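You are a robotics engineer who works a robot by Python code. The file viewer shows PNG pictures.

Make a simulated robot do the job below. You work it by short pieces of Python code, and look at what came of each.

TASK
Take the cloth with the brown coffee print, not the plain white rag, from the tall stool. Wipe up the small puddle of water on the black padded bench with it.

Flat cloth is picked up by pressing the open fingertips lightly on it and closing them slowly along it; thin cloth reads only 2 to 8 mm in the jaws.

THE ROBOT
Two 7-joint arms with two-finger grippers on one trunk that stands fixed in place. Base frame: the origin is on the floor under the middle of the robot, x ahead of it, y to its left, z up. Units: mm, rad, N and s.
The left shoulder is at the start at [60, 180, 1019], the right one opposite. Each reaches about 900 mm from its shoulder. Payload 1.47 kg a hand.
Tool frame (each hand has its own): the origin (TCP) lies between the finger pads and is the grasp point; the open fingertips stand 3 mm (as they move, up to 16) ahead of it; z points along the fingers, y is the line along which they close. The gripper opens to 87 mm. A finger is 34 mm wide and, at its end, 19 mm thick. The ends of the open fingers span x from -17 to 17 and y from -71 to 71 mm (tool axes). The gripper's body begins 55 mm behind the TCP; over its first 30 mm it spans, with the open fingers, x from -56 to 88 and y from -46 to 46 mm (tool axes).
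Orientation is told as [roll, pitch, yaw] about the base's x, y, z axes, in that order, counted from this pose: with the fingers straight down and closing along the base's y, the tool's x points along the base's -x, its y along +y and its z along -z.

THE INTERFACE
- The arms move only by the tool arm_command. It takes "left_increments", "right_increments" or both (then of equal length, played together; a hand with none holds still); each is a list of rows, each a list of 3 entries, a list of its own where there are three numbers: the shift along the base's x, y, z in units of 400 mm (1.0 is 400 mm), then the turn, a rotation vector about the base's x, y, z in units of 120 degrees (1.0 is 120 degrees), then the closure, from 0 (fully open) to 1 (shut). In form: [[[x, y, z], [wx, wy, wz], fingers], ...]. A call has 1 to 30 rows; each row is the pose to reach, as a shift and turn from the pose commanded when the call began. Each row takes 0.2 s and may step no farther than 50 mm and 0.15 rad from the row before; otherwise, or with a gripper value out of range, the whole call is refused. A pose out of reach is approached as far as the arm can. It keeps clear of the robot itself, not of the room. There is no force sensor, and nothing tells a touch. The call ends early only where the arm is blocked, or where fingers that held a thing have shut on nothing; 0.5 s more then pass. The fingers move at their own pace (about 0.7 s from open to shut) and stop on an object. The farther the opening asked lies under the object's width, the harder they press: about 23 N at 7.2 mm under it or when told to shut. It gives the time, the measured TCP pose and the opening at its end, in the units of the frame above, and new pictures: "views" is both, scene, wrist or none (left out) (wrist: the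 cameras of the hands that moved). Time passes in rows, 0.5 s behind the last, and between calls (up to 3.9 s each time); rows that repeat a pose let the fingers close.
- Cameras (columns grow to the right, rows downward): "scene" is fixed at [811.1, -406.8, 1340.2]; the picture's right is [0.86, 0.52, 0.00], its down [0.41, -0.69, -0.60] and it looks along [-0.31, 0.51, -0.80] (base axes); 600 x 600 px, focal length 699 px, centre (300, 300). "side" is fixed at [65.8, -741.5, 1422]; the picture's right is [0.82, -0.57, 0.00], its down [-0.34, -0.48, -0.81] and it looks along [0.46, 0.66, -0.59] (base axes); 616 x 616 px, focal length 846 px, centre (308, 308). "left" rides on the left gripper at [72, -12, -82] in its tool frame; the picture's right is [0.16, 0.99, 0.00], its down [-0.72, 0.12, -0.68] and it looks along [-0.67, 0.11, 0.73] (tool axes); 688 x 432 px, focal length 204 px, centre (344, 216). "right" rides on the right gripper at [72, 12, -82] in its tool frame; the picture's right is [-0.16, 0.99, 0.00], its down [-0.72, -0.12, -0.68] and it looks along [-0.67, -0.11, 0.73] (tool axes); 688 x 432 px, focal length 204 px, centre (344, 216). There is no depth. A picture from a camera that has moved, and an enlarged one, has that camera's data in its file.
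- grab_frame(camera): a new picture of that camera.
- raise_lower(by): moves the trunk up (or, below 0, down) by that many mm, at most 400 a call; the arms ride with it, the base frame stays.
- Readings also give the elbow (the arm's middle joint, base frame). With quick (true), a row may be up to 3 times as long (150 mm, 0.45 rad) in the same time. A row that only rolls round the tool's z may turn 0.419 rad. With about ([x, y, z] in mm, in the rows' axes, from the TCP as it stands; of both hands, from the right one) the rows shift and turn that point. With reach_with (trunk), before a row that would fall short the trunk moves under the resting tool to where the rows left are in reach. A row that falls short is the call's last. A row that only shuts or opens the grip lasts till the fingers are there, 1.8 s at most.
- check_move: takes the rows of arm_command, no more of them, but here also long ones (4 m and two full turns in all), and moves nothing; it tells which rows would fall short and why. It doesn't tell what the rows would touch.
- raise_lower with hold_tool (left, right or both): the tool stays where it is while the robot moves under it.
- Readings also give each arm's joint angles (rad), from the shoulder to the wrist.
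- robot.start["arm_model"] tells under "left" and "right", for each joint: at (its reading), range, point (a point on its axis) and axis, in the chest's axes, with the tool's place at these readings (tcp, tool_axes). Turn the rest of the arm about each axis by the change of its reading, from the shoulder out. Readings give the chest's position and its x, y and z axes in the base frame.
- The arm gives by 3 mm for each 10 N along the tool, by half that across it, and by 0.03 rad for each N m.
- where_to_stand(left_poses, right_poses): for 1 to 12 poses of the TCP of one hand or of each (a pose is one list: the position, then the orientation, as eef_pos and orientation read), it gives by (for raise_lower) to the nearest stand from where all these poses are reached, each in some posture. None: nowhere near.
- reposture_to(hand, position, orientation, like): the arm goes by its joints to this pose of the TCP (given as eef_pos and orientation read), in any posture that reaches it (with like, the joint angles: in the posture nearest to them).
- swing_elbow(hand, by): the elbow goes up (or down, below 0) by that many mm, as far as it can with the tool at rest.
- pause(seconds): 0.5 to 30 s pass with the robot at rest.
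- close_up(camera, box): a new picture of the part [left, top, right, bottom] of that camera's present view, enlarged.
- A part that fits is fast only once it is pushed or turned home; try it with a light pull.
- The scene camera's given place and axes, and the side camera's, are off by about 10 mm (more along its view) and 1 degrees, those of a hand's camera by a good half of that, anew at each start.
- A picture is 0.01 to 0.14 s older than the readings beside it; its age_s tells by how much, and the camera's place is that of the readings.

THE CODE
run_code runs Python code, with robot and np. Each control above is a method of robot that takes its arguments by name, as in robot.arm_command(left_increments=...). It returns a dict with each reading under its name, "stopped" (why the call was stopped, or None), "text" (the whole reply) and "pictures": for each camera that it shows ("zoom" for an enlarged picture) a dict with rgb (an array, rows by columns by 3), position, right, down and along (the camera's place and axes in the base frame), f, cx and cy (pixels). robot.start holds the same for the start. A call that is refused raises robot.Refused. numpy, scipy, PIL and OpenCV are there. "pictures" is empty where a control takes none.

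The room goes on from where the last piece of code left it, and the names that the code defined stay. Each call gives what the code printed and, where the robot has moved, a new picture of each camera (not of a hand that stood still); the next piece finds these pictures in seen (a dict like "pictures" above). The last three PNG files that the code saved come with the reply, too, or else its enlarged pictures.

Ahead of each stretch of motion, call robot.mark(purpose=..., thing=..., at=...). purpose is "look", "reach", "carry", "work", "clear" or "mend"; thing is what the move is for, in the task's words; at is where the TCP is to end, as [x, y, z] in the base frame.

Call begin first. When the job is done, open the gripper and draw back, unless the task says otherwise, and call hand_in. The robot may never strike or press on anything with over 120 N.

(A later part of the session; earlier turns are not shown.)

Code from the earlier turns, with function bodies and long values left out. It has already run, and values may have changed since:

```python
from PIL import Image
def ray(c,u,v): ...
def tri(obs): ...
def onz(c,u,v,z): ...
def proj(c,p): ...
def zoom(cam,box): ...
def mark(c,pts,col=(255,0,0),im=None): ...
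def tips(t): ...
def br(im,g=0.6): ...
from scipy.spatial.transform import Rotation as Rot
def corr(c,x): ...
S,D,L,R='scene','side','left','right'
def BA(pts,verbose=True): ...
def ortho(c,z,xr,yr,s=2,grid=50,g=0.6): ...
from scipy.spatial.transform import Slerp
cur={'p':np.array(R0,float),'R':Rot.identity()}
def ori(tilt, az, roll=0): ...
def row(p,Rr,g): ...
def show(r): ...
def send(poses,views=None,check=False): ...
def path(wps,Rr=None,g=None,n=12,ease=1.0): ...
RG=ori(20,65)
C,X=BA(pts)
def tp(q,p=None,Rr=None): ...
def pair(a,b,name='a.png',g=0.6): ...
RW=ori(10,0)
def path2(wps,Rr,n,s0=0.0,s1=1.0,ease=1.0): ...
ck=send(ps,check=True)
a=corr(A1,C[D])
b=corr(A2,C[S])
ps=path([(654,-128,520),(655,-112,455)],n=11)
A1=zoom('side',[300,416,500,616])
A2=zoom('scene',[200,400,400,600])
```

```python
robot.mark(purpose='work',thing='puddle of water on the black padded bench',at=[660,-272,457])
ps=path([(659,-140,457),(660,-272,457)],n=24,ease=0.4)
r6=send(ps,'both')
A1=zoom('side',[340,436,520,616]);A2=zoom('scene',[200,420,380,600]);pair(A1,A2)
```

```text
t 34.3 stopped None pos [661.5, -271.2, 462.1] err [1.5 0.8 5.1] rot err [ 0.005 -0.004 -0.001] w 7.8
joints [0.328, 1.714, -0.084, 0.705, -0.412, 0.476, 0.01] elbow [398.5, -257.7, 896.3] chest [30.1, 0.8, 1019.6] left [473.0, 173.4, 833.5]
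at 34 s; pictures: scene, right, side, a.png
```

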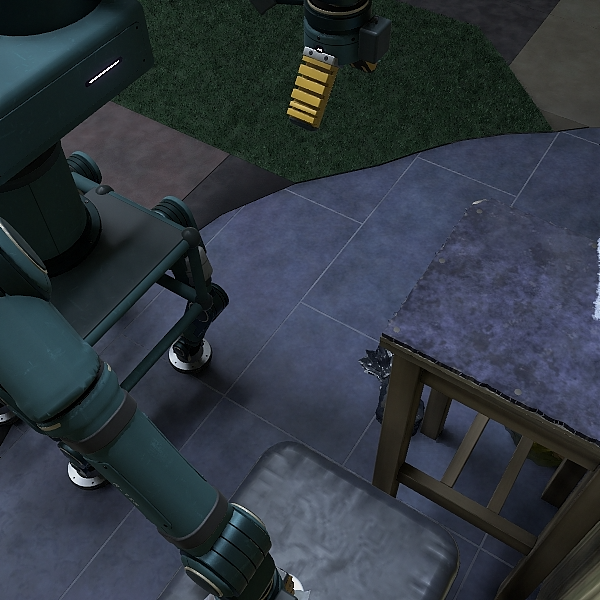

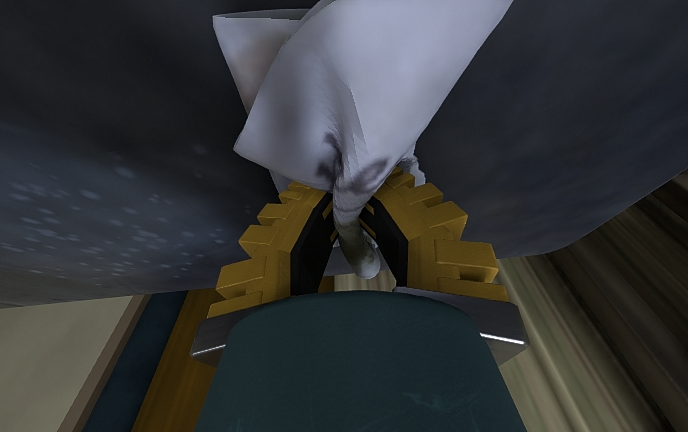

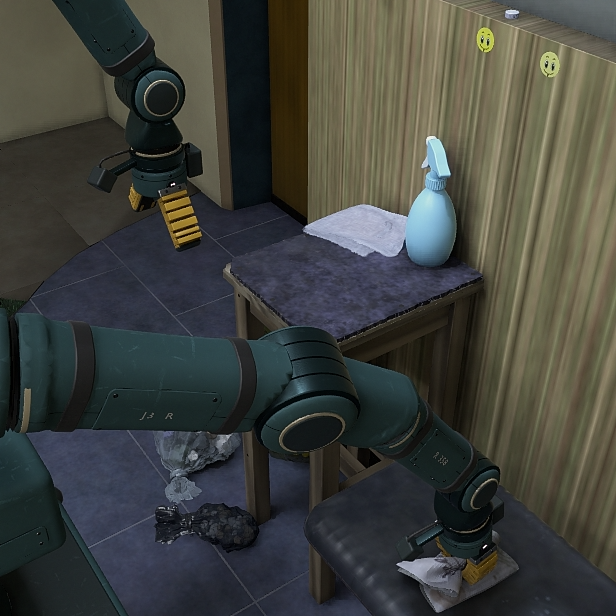

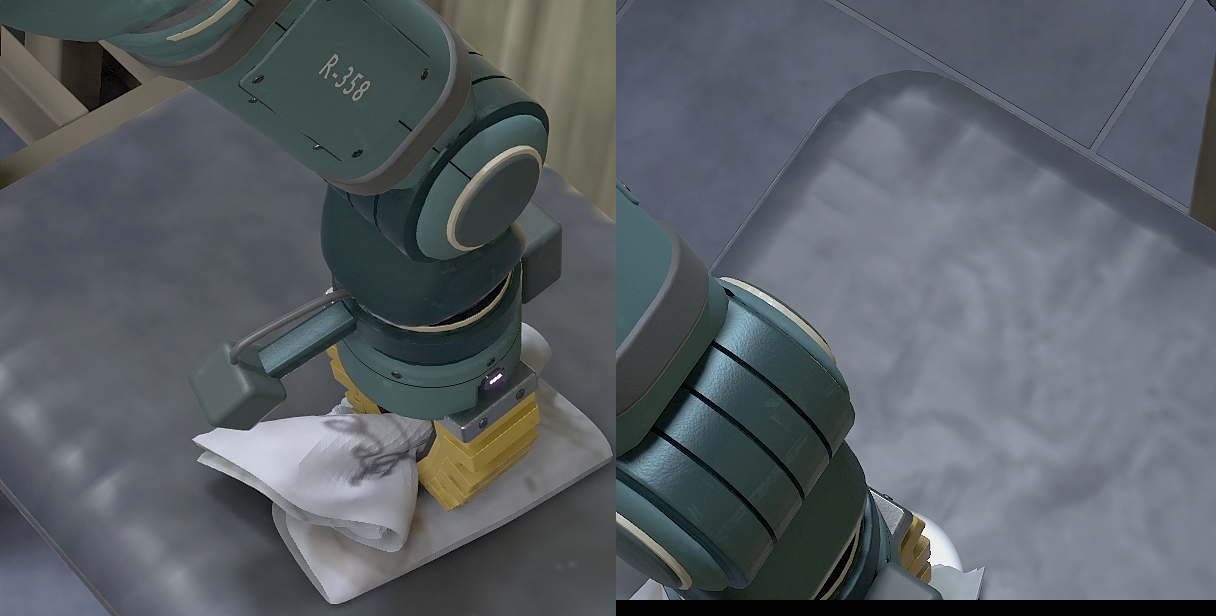

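```python
robot.mark(purpose='work',thing='puddle of water on the black padded bench',at=[658,-125,459])
ps=path([(658,-125,458.5)],n=15,ease=0.5)
r7=send(ps)
robot.mark(purpose='carry',thing='cloth with the brown coffee print',at=[655,-100,650])
r8=send(path([(655,-100,650)],n=9),'both')
A1=zoom('side',[340,436,520,616]);A2=zoom('scene',[200,420,380,600]);pair(A1,A2)
B1=zoom('right',[90,0,380,182]);Image.fromarray(br(B1['rgb'])).save('b.png')
```

```text
t 37.7 stopped None pos [659.0, -125.9, 461.3] err [ 1.  -0.9  2.8] rot err [-0.001 -0.002 -0.   ] w 6.8
joints [0.049, 1.778, -0.199, 0.771, -0.374, 0.431, 0.307] elbow [407.0, -163.3, 904.7] chest [30.4, 0.5, 1019.5] left [473.3, 173.2, 833.4]
t 40.0 stopped None pos [655.6, -98.8, 650.0] err [0.6 1.2 0. ] rot err [ 0.001 -0.     0.   ] w 6.1
joints [-0.159, 1.276, -0.213, 1.347, -0.408, 0.41, 0.447] elbow [415.7, -157.3, 1102.8] chest [29.5, 0.5, 1018.9] left [474.6, 174.3, 834.2]
at 41 s; pictures: scene, right, side, a.png, b.png
```

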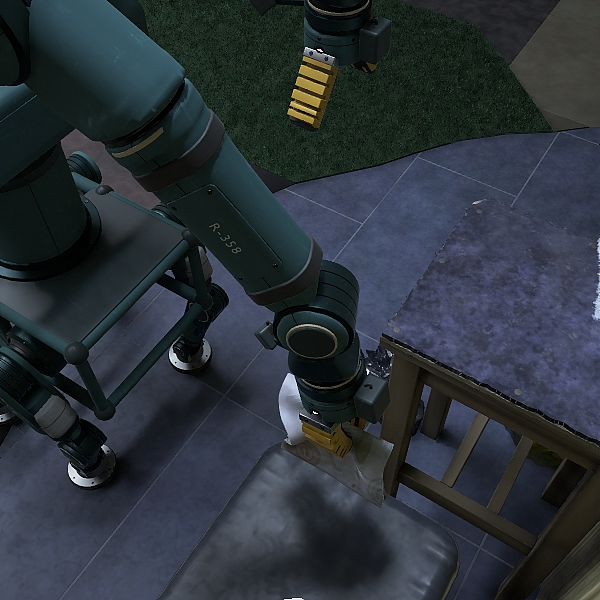

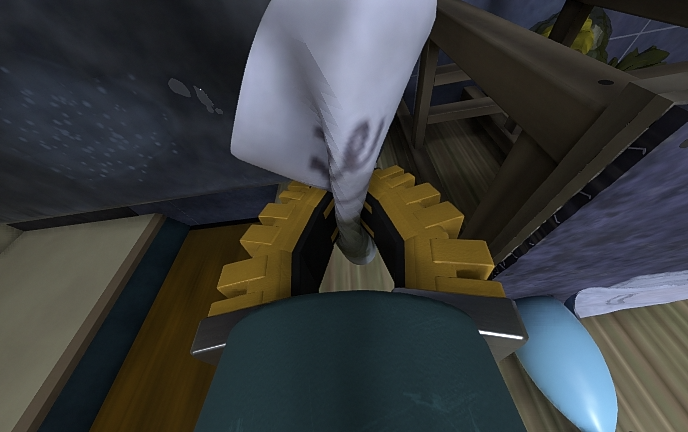

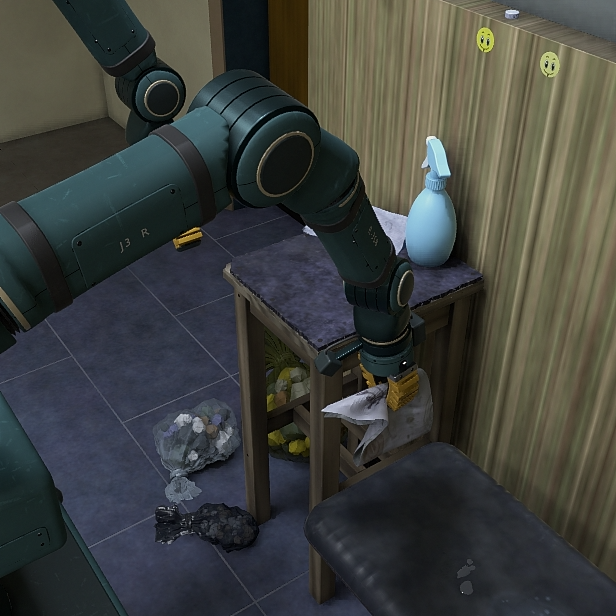

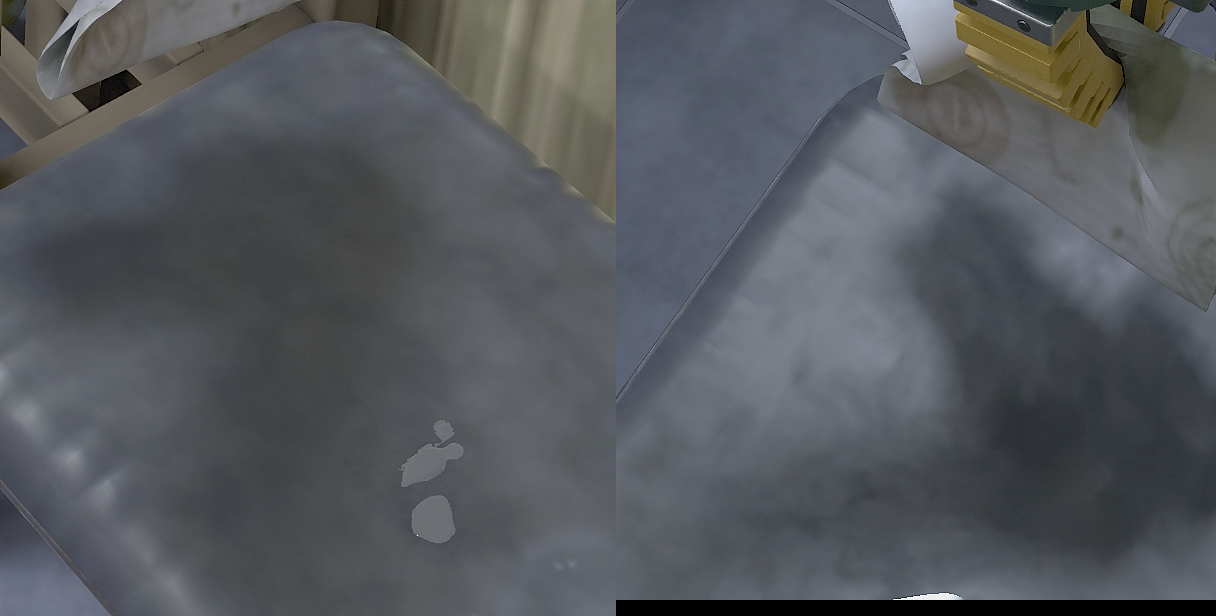

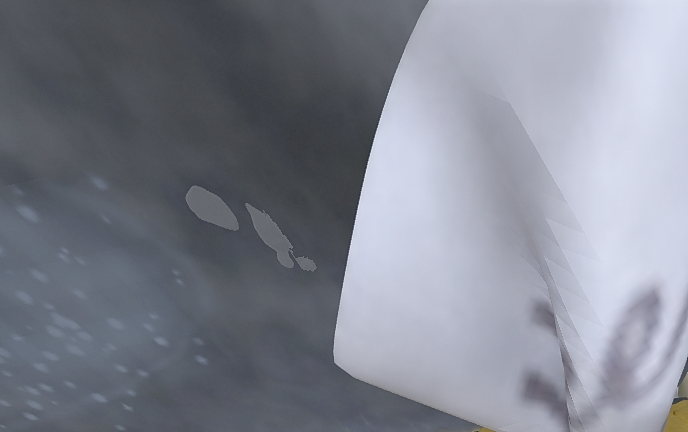

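```python
Image.fromarray(np.hstack([ortho(corr(c,C[n]),438,(500,830),(-420,-40),2) for n,c in[(D,A1),(R,B1)]])).save('a.png')
A3=zoom('side',[300,340,460,500]);A4=zoom('scene',[260,360,420,520]);pair(A3,A4,'b.png')
print(tri([(corr(seen['side'],C[D]),355,465),(corr(seen['scene'],C[S]),279,450)]),tri([(corr(seen['side'],C[D]),432,430),(corr(seen['scene'],C[S]),378,512)]))
```

```text
(array([ 582.2, -122.9,  560. ]), [3.8, 3.8]) (array([ 719.2, -125.4,  553.5]), [1.4, 1.4])
at 42 s; pictures: a.png, b.png
```

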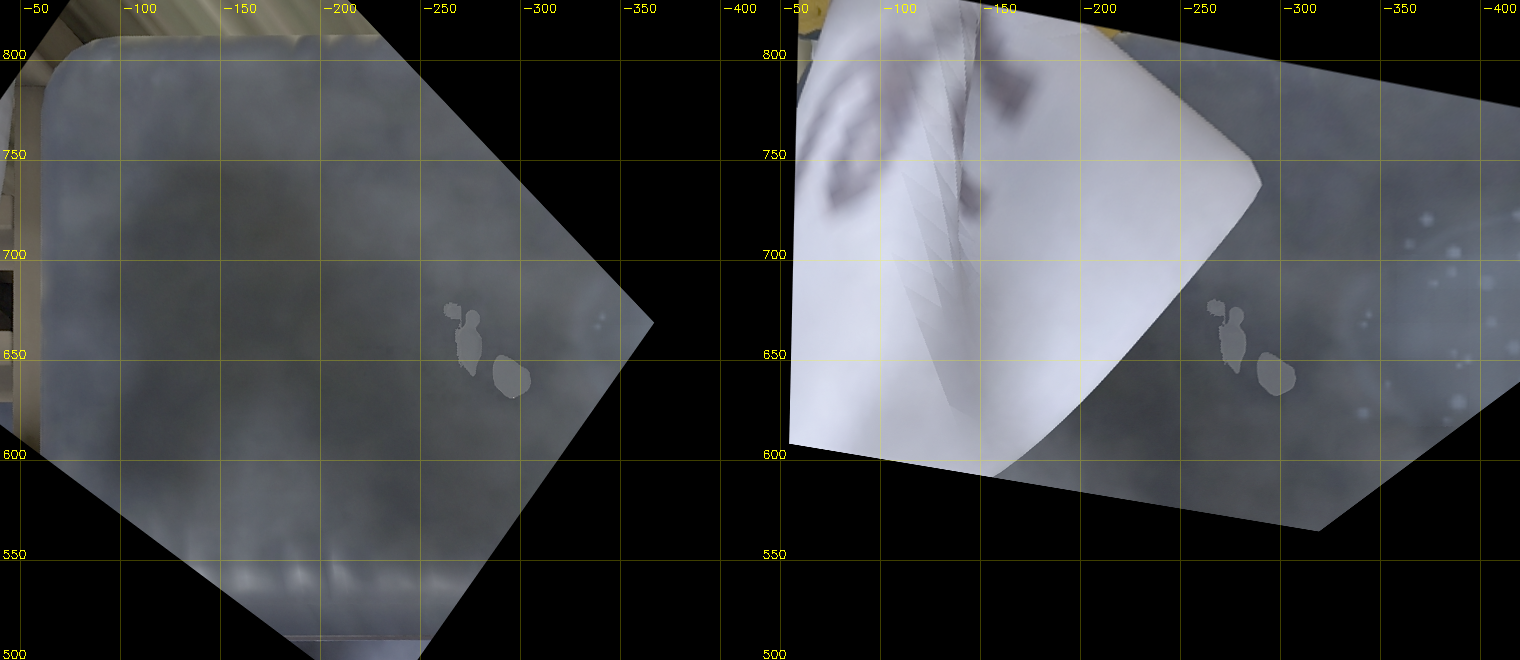

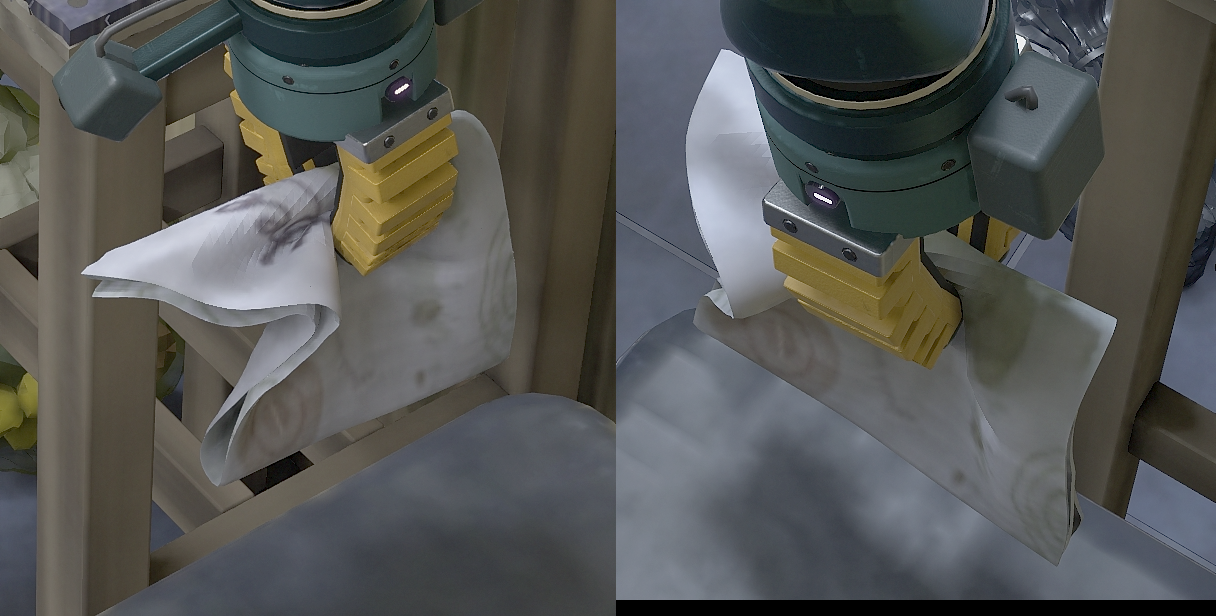

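```python
robot.mark(purpose='work',thing='puddle of water on the black padded bench',at=[650,-185,461])
ps=path([(660,-255,605),(663,-318,535),(666,-292,461)],n=18)
ck=send(ps,check=True);print(ck)
if ck.startswith('every'):
    r9=send(ps,'both')
    M1=robot.grab_frame(camera='side')['pictures']['side']
    ps=path([(682,-270,460),(662,-245,460),(640,-220,460),(650,-185,461)],n=28,ease=0.2)
    r10=send(ps,'both')
    A1=zoom('side',[370,436,550,616]);B1=zoom('right',[60,0,420,226]);pair(A1,B1)
    pair(M1,r9['pictures']['right'],'b.png')
```

```text
every row is in reach
t 46.2 stopped None pos [666.6, -292.5, 462.4] err [ 0.6 -0.5  1.4] rot err [ 0.001 -0.002  0.   ] w 7.2
joints [0.372, 1.73, -0.038, 0.625, -0.442, 0.532, -0.037] elbow [389.1, -266.4, 886.5] chest [29.2, 0.5, 1018.9] left [474.4, 174.3, 834.4]
t 52.0 stopped None pos [649.1, -183.5, 464.0] err [-0.9  1.5  3. ] rot err [ 0.001 -0.     0.   ] w 6.3
joints [0.15, 1.698, -0.171, 0.876, -0.428, 0.375, 0.244] elbow [409.2, -205.6, 917.7] chest [29.4, 0.5, 1018.9] left [474.5, 174.3, 834.3]
at 52 s; pictures: scene, right, side, a.png, b.png
```

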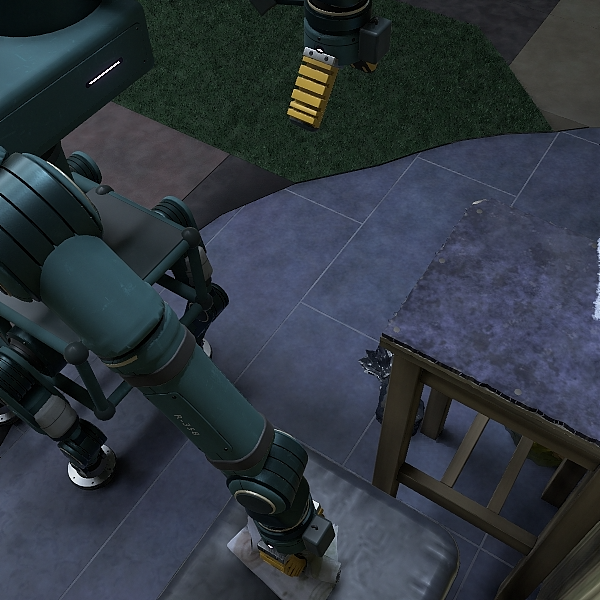

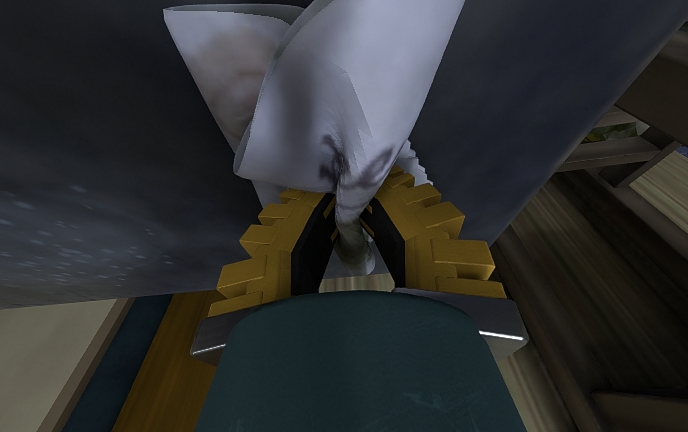

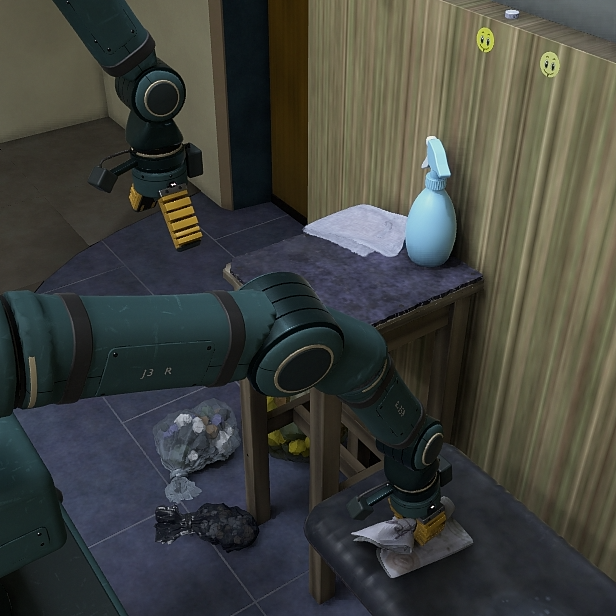

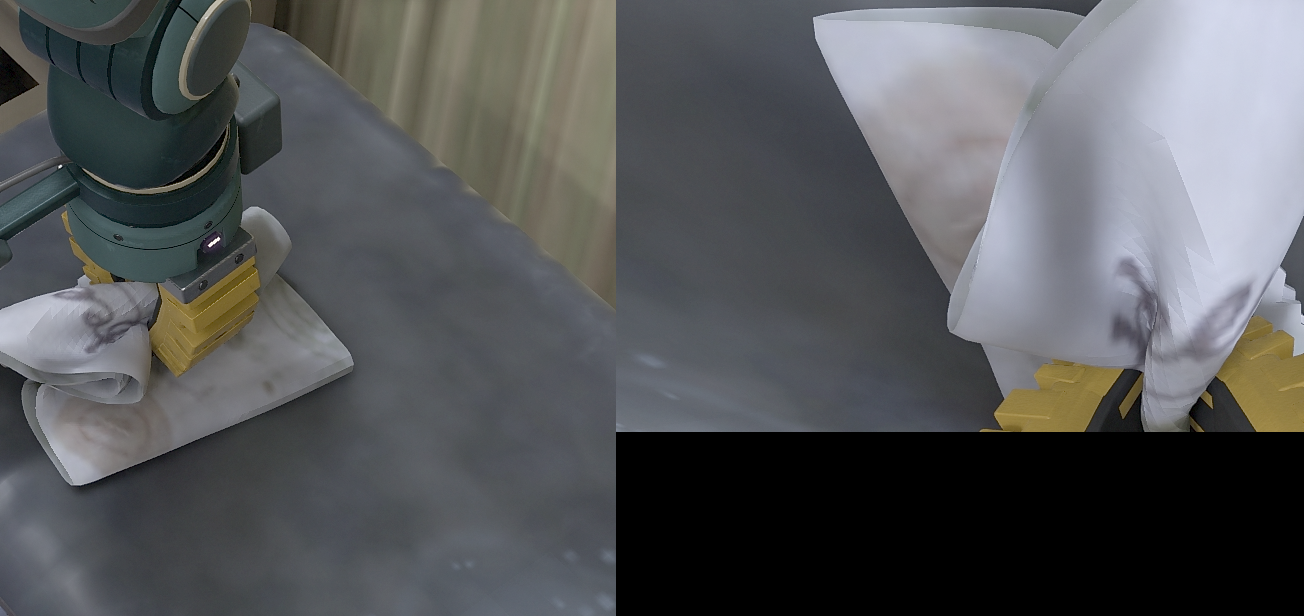

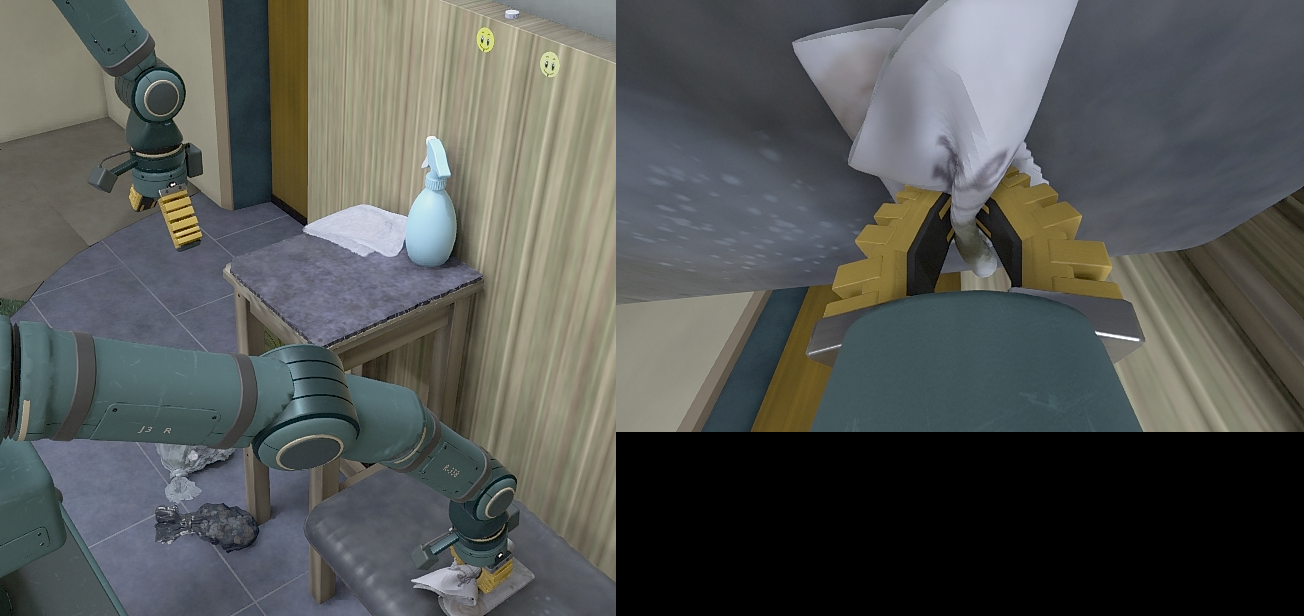

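```python
robot.mark(purpose='carry',thing='cloth with the brown coffee print',at=[655,-105,660])
r11=send(path([(651,-170,520),(655,-105,660)],n=11),'both')
A1=zoom('side',[300,416,500,616]);A2=zoom('side',[436,436,616,616]);pair(A1,A2)
B1=zoom('right',[0,0,380,239]);B2=zoom('left',[0,40,270,210]);pair(B1,B2,'b.png')
A3=zoom('scene',[200,420,380,600]);A4=zoom('side',[375,490,495,610]);pair(A3,A4,'c.png')
```

```text
t 54.6 stopped None pos [653.4, -104.5, 662.3] err [-1.6  0.5  2.3] rot err [ 0.001 -0.    -0.002] w 6.1
joints [-0.152, 1.246, -0.204, 1.37, -0.426, 0.415, 0.452] elbow [415.5, -164.5, 1112.2] chest [28.7, 0.3, 1020.1] left [474.6, 174.2, 834.2]
at 56 s; pictures: scene, right, side, a.png, b.png, c.png
```

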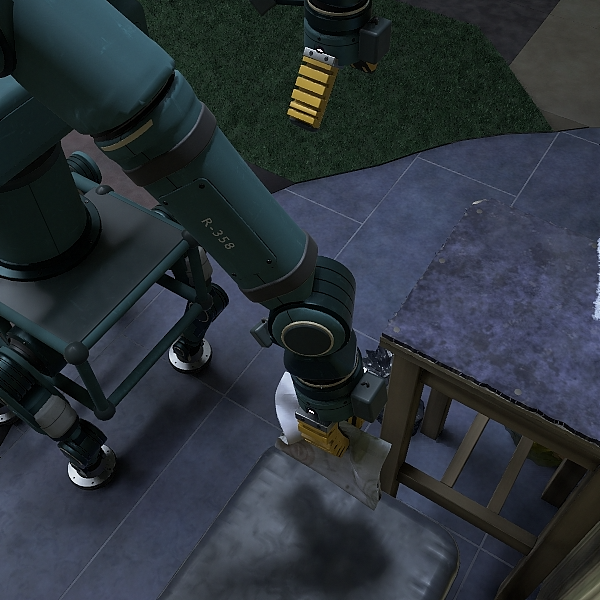

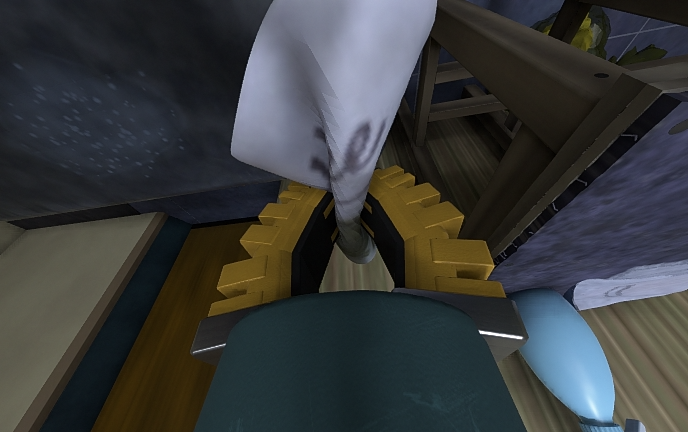

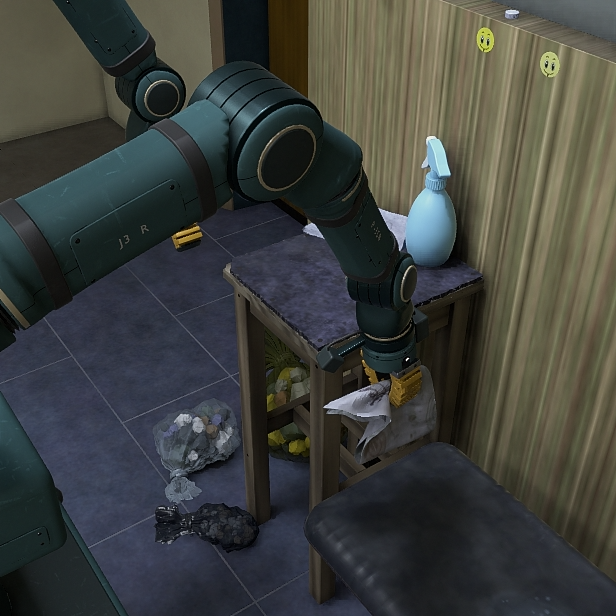

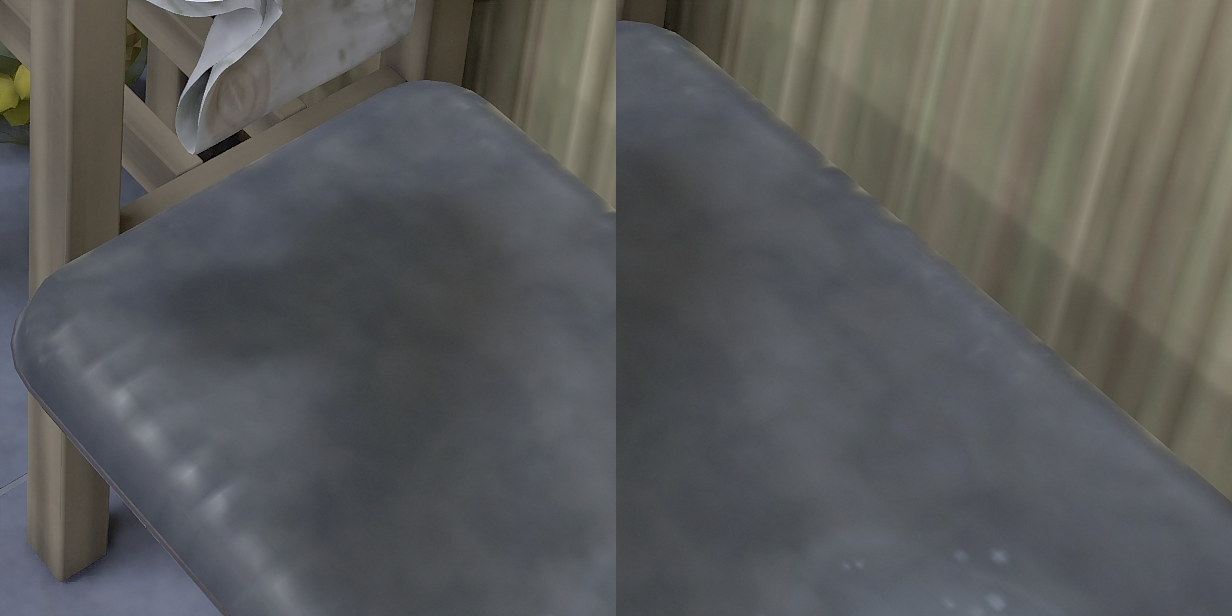

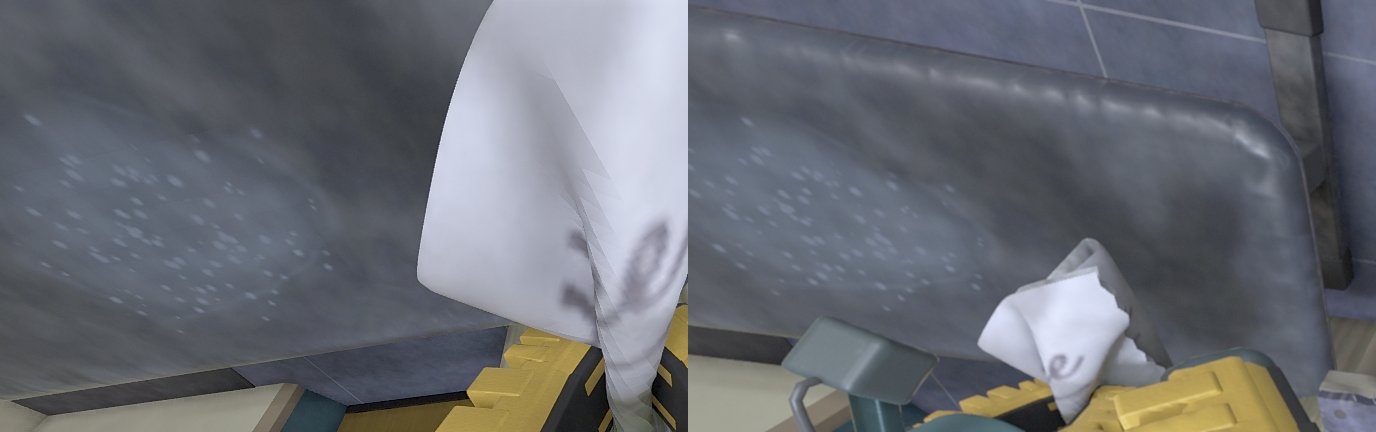

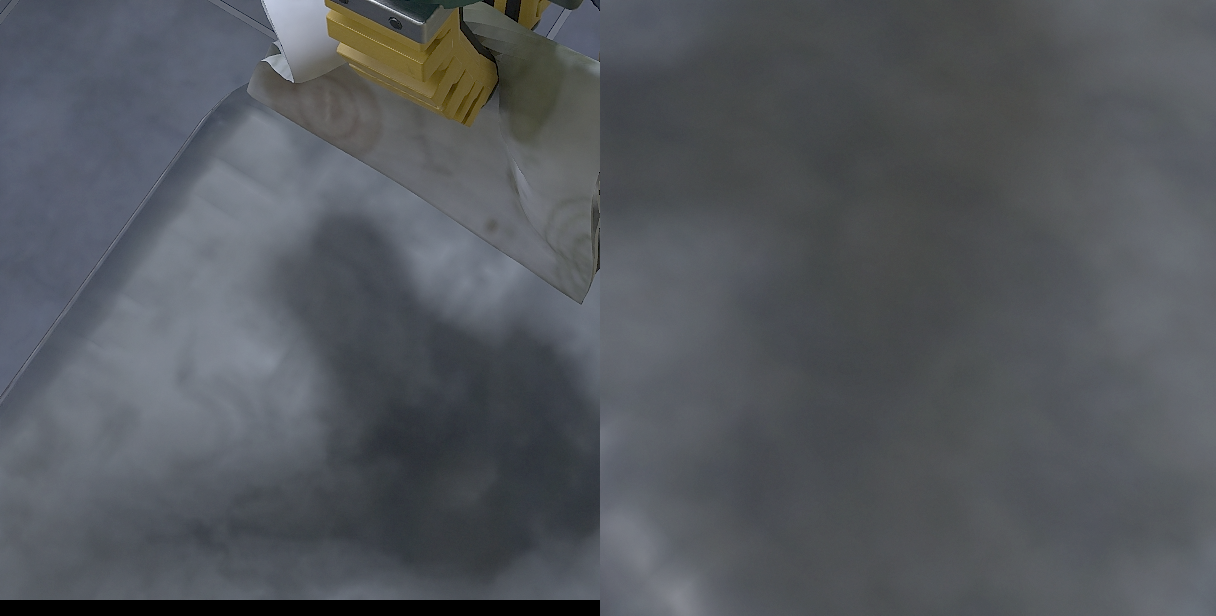

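```python
ps=path2([(660,-80,750),(685,20,800),(714,125,775),(716,142,735),(698,152,671)],RG,26,0.05,0.7)
ck=send(ps,check=True);print(ck)
if ck.startswith('every'):
    robot.mark(purpose='carry',thing='cloth with the brown coffee print',at=[698,152,671])
    r12=send(ps,'both')
    A1=zoom('side',[235,200,415,380]);A2=zoom('scene',[380,190,600,410]);pair(A1,A2)
```

```text
every row is in reach
t 62.5 stopped None pos [699.0, 151.8, 672.3] err [ 1.  -0.2  1.3] rot err [ 0.003 -0.001 -0.003] w 0.2
joints [-0.211, 1.651, 0.321, 0.641, -0.548, 0.775, -0.613] elbow [411.1, -76.7, 985.1] chest [28.6, 0.3, 1020.1] left [474.5, 174.3, 834.3]
at 63 s; pictures: scene, right, side, a.png
```

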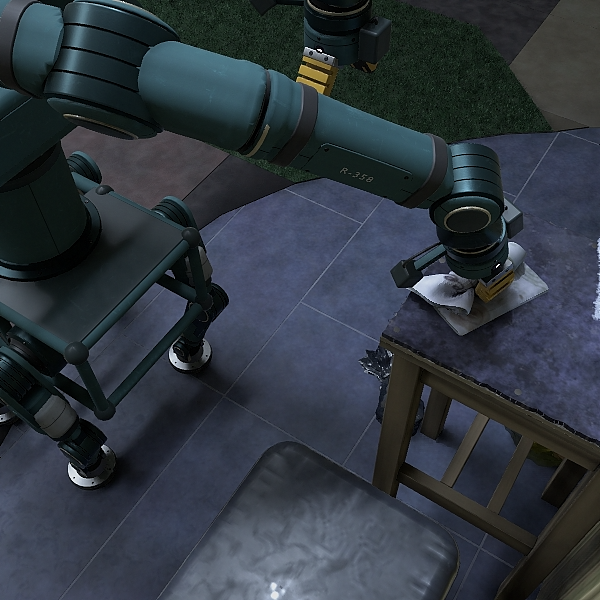

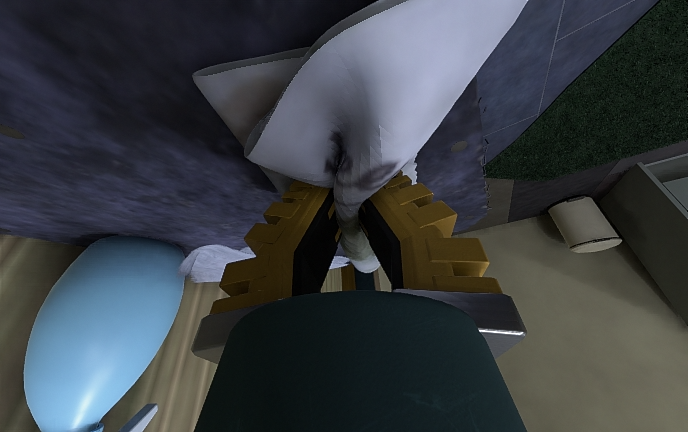

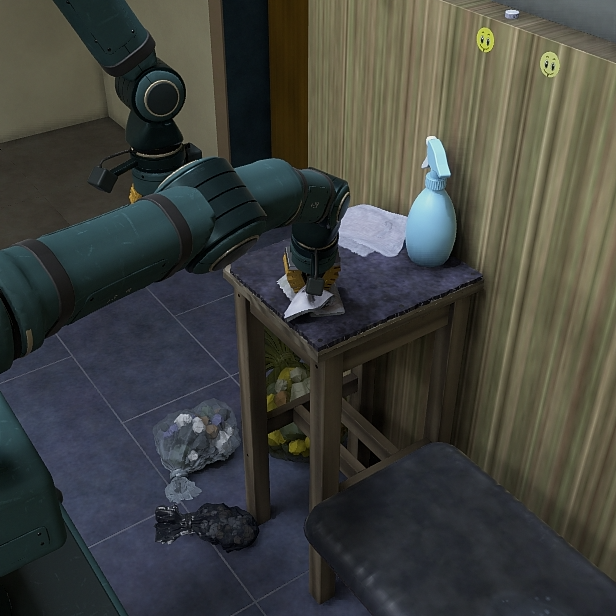

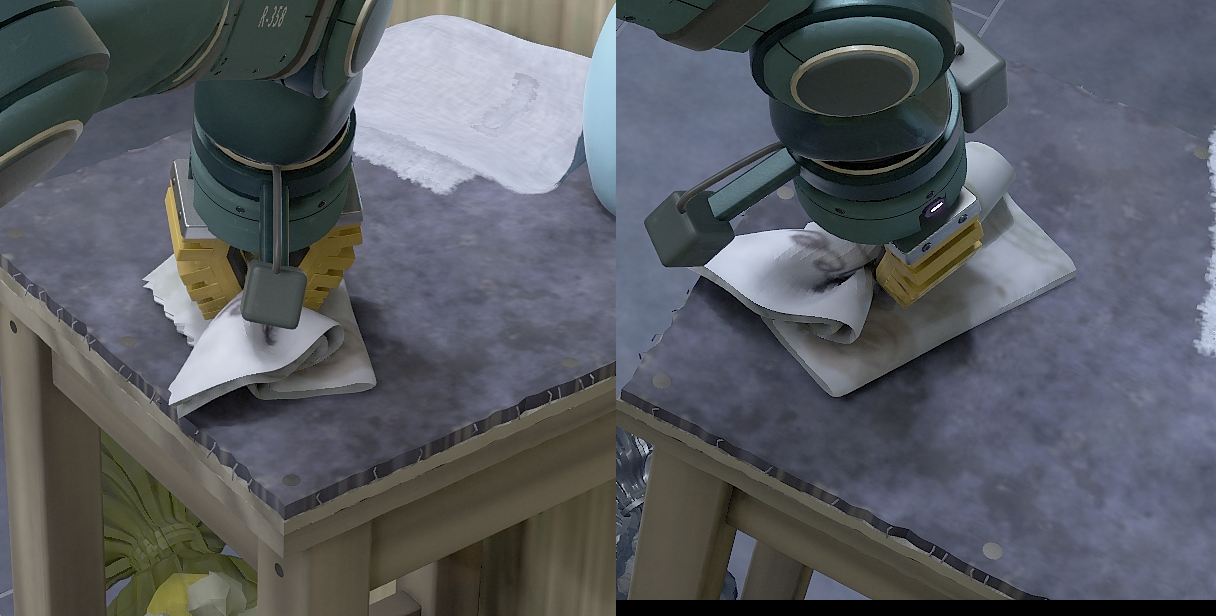

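```python
ps=[((699,152,672),RG,0.85),((701,151,673),RG,0.7),((704,150,675),RG,0.55),((706,149,678),RG,0.4),((707,148,683),RG,0.25),((707,146,691),RG,0.1),((705,142,704),RG,0),((702,136,722),RG,0),((699,130,740),RG,0),((697,126,750),RG,0)]
ck=send(ps,check=True);print(ck)
if ck.startswith('every'):
    robot.mark(purpose='clear',thing='cloth with the brown coffee print',at=[697,126,750])
    r13=send(ps,'both')
    A1=zoom('side',[235,190,415,370]);A2=zoom('scene',[380,190,600,410]);pair(A1,A2)
    A3=zoom('scene',[230,490,340,600]);A4=zoom('side',[340,436,520,616]);pair(A3,A4,'b.png',0.8)
```

```text
every row is in reach
t 65.0 stopped None pos [697.0, 125.7, 749.6] err [ 0.  -0.3 -0.4] rot err [0.001 0.    0.001] w 86.7
joints [-0.173, 1.419, 0.344, 0.902, -0.583, 0.777, -0.548] elbow [418.2, -113.8, 1064.1] chest [28.7, 0.3, 1020.1] left [474.6, 174.1, 834.2]
at 65 s; pictures: scene, right, side, a.png, b.png
```

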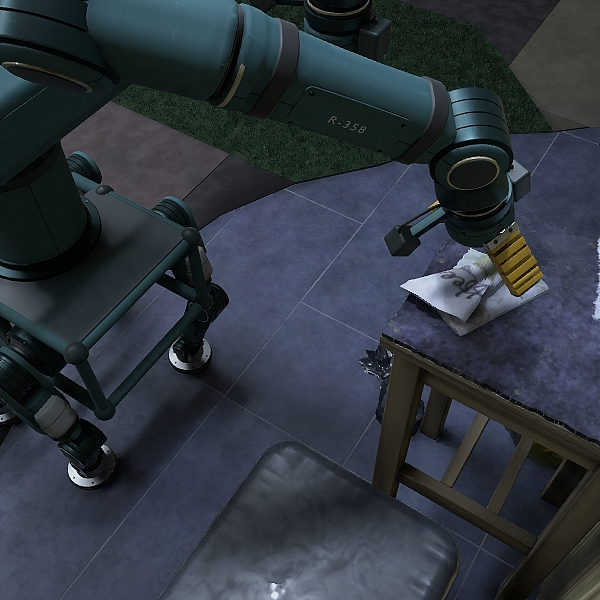

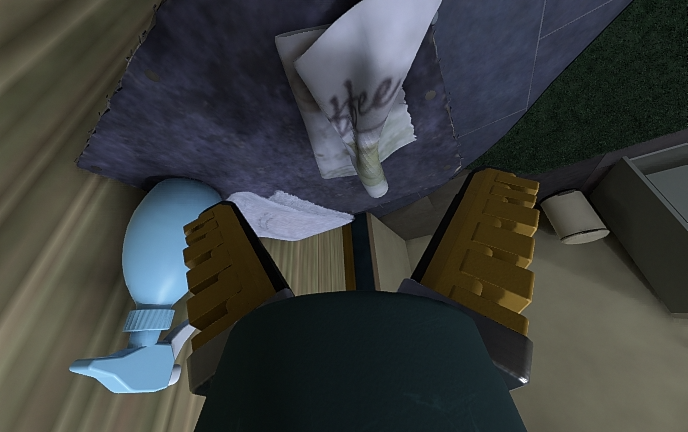

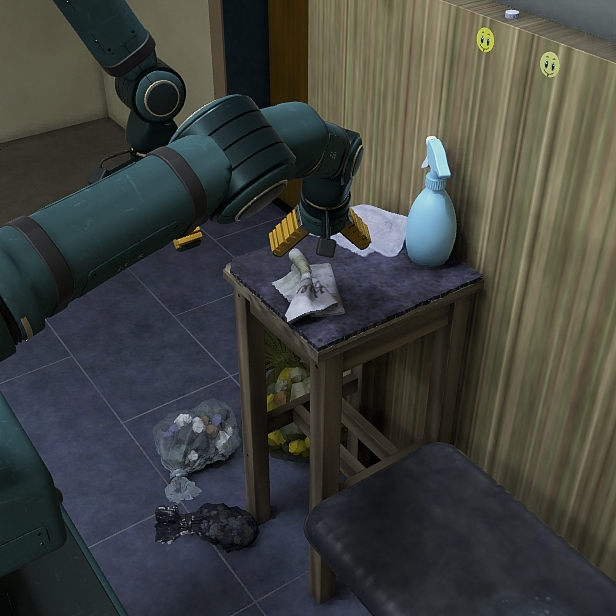

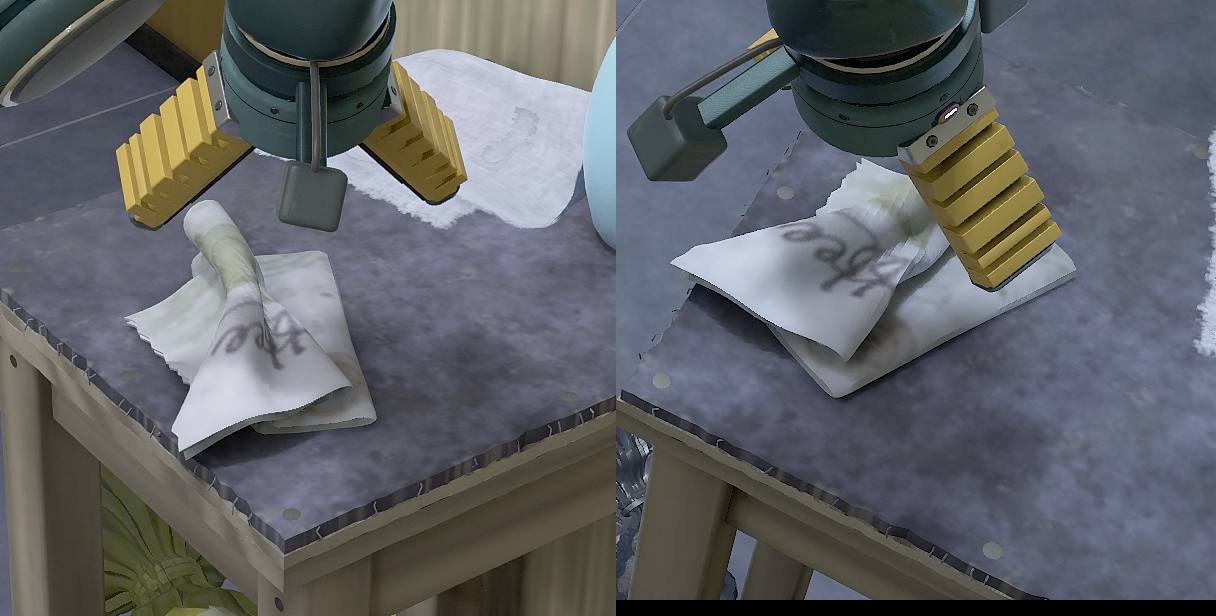

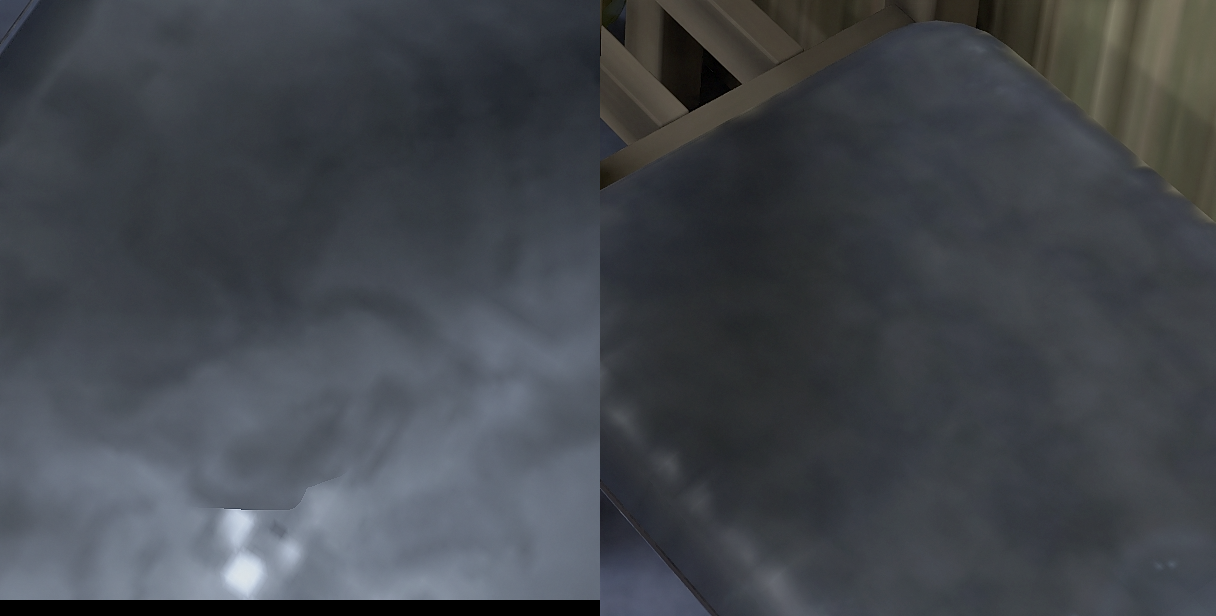

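```python
ps=path([(670,70,810),(600,-70,860)],ori(5,20),0,10)
ck=send(ps,check=True);print(ck)
if ck.startswith('every'):
    robot.mark(purpose='clear',thing='cloth with the brown coffee print',at=[600,-70,860])
    r14=send(ps,'both')
    A3=zoom('scene',[200,420,380,600]);A4=zoom('side',[340,436,520,616]);pair(A3,A4,'a.png',0.7)
    W=seen['right'];u,v=proj(corr(W,C[R]),[650,-220,438]);print(u,v)
    B1=zoom('right',[max(0,int(u-100)),max(0,int(v-63)),int(u+100),int(v+63)]);B2=zoom('left',[70,60,270,186]);pair(B1,B2,'b.png')
```

```text
every row is in reach
t 67.4 stopped None pos [599.5, -70.1, 860.0] err [-0.5 -0.1  0. ] rot err [ 0.006 -0.003  0.004] w 86.7
joints [-0.204, 0.803, -0.002, 1.632, -0.483, 0.747, 0.201] elbow [342.9, -201.9, 1251.9] chest [28.7, 0.3, 1020.1] left [474.6, 174.2, 834.2]
1445.6243466934409 2978.0462019756415
Traceback (most recent call last):
  File "code26", line 8, in <module>
    B1=zoom('right',[max(0,int(u-100)),max(0,int(v-63)),int(u+100),int(v+63)]);B2=zoom('left',[70,60,270,186]);pair(B1,B2,'b.png')
  File "code4", line 3, in zoom
    def zoom(cam,box): return robot.close_up(camera=cam,box=box)['pictures']['zoom']
                              ~~~~~~~~~~~~~~^^^^^^^^^^^^^^^^^^^^
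Refused: 1345 is not a number from 0 to 688
at 67 s; pictures: scene, right, side, a.png
```

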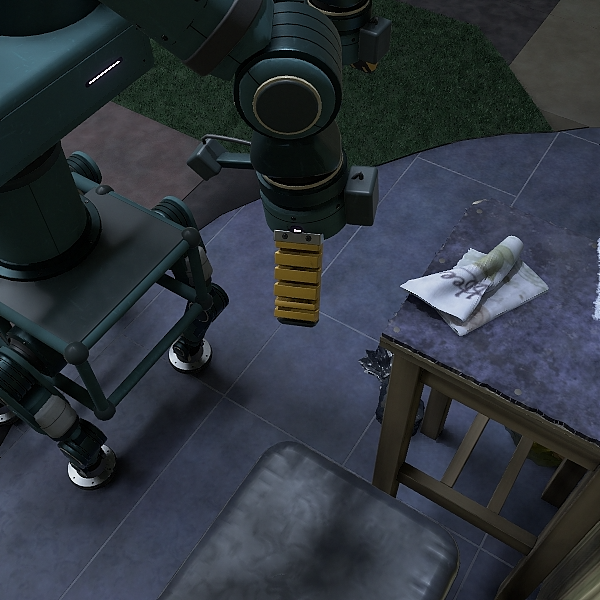

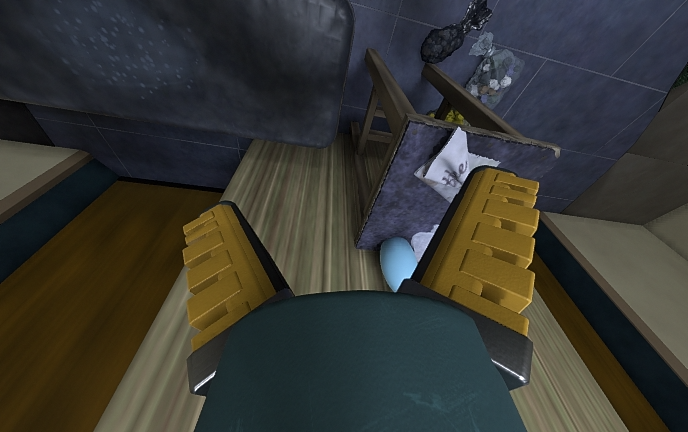

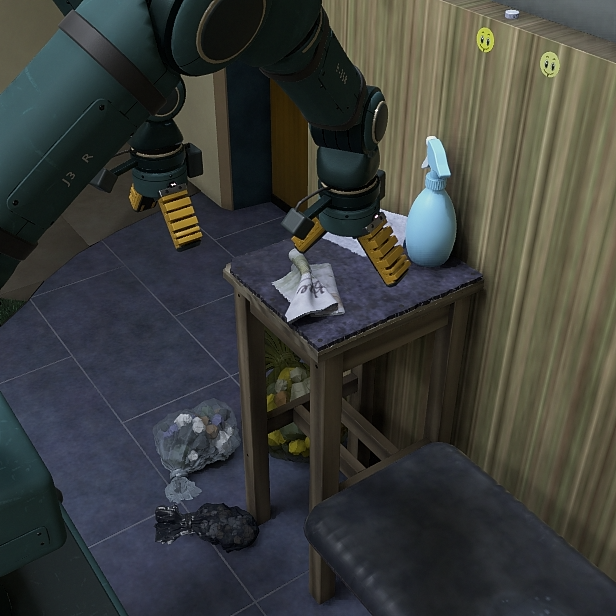

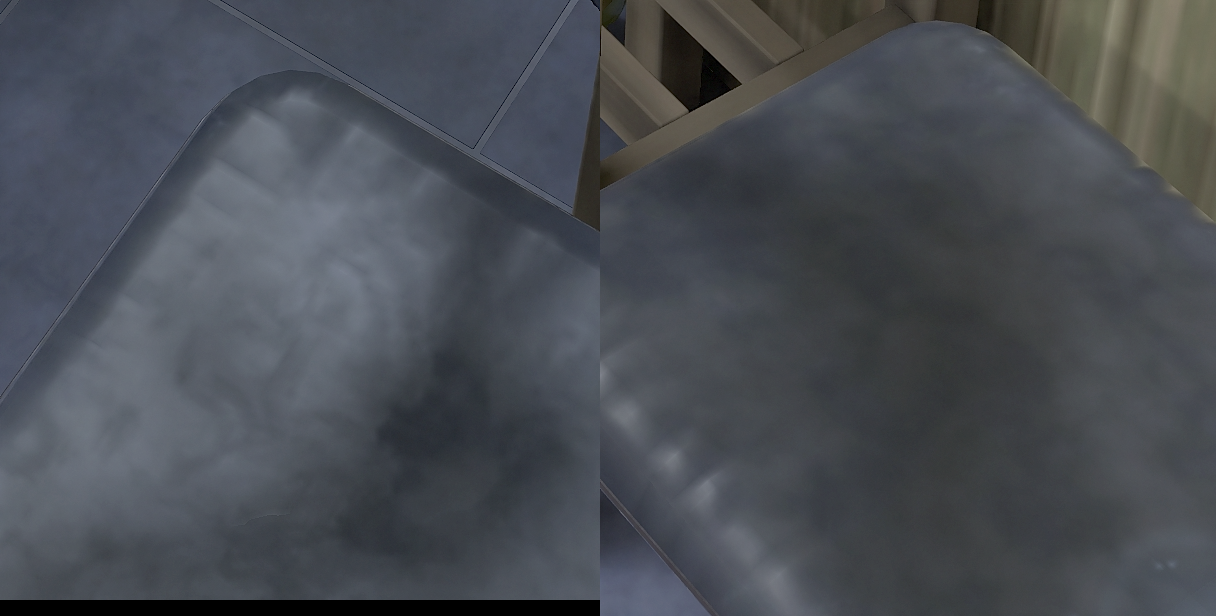

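```python
B1=zoom('right',[140,0,360,140]);B2=zoom('left',[70,60,270,186]);pair(B1,B2,'b.png')
A3=zoom('scene',[240,500,340,600]);A4=zoom('scene',[380,190,600,410]);pair(A3,A4,'a.png',0.7)
```

```text
at 67 s; pictures: b.png, a.png
```

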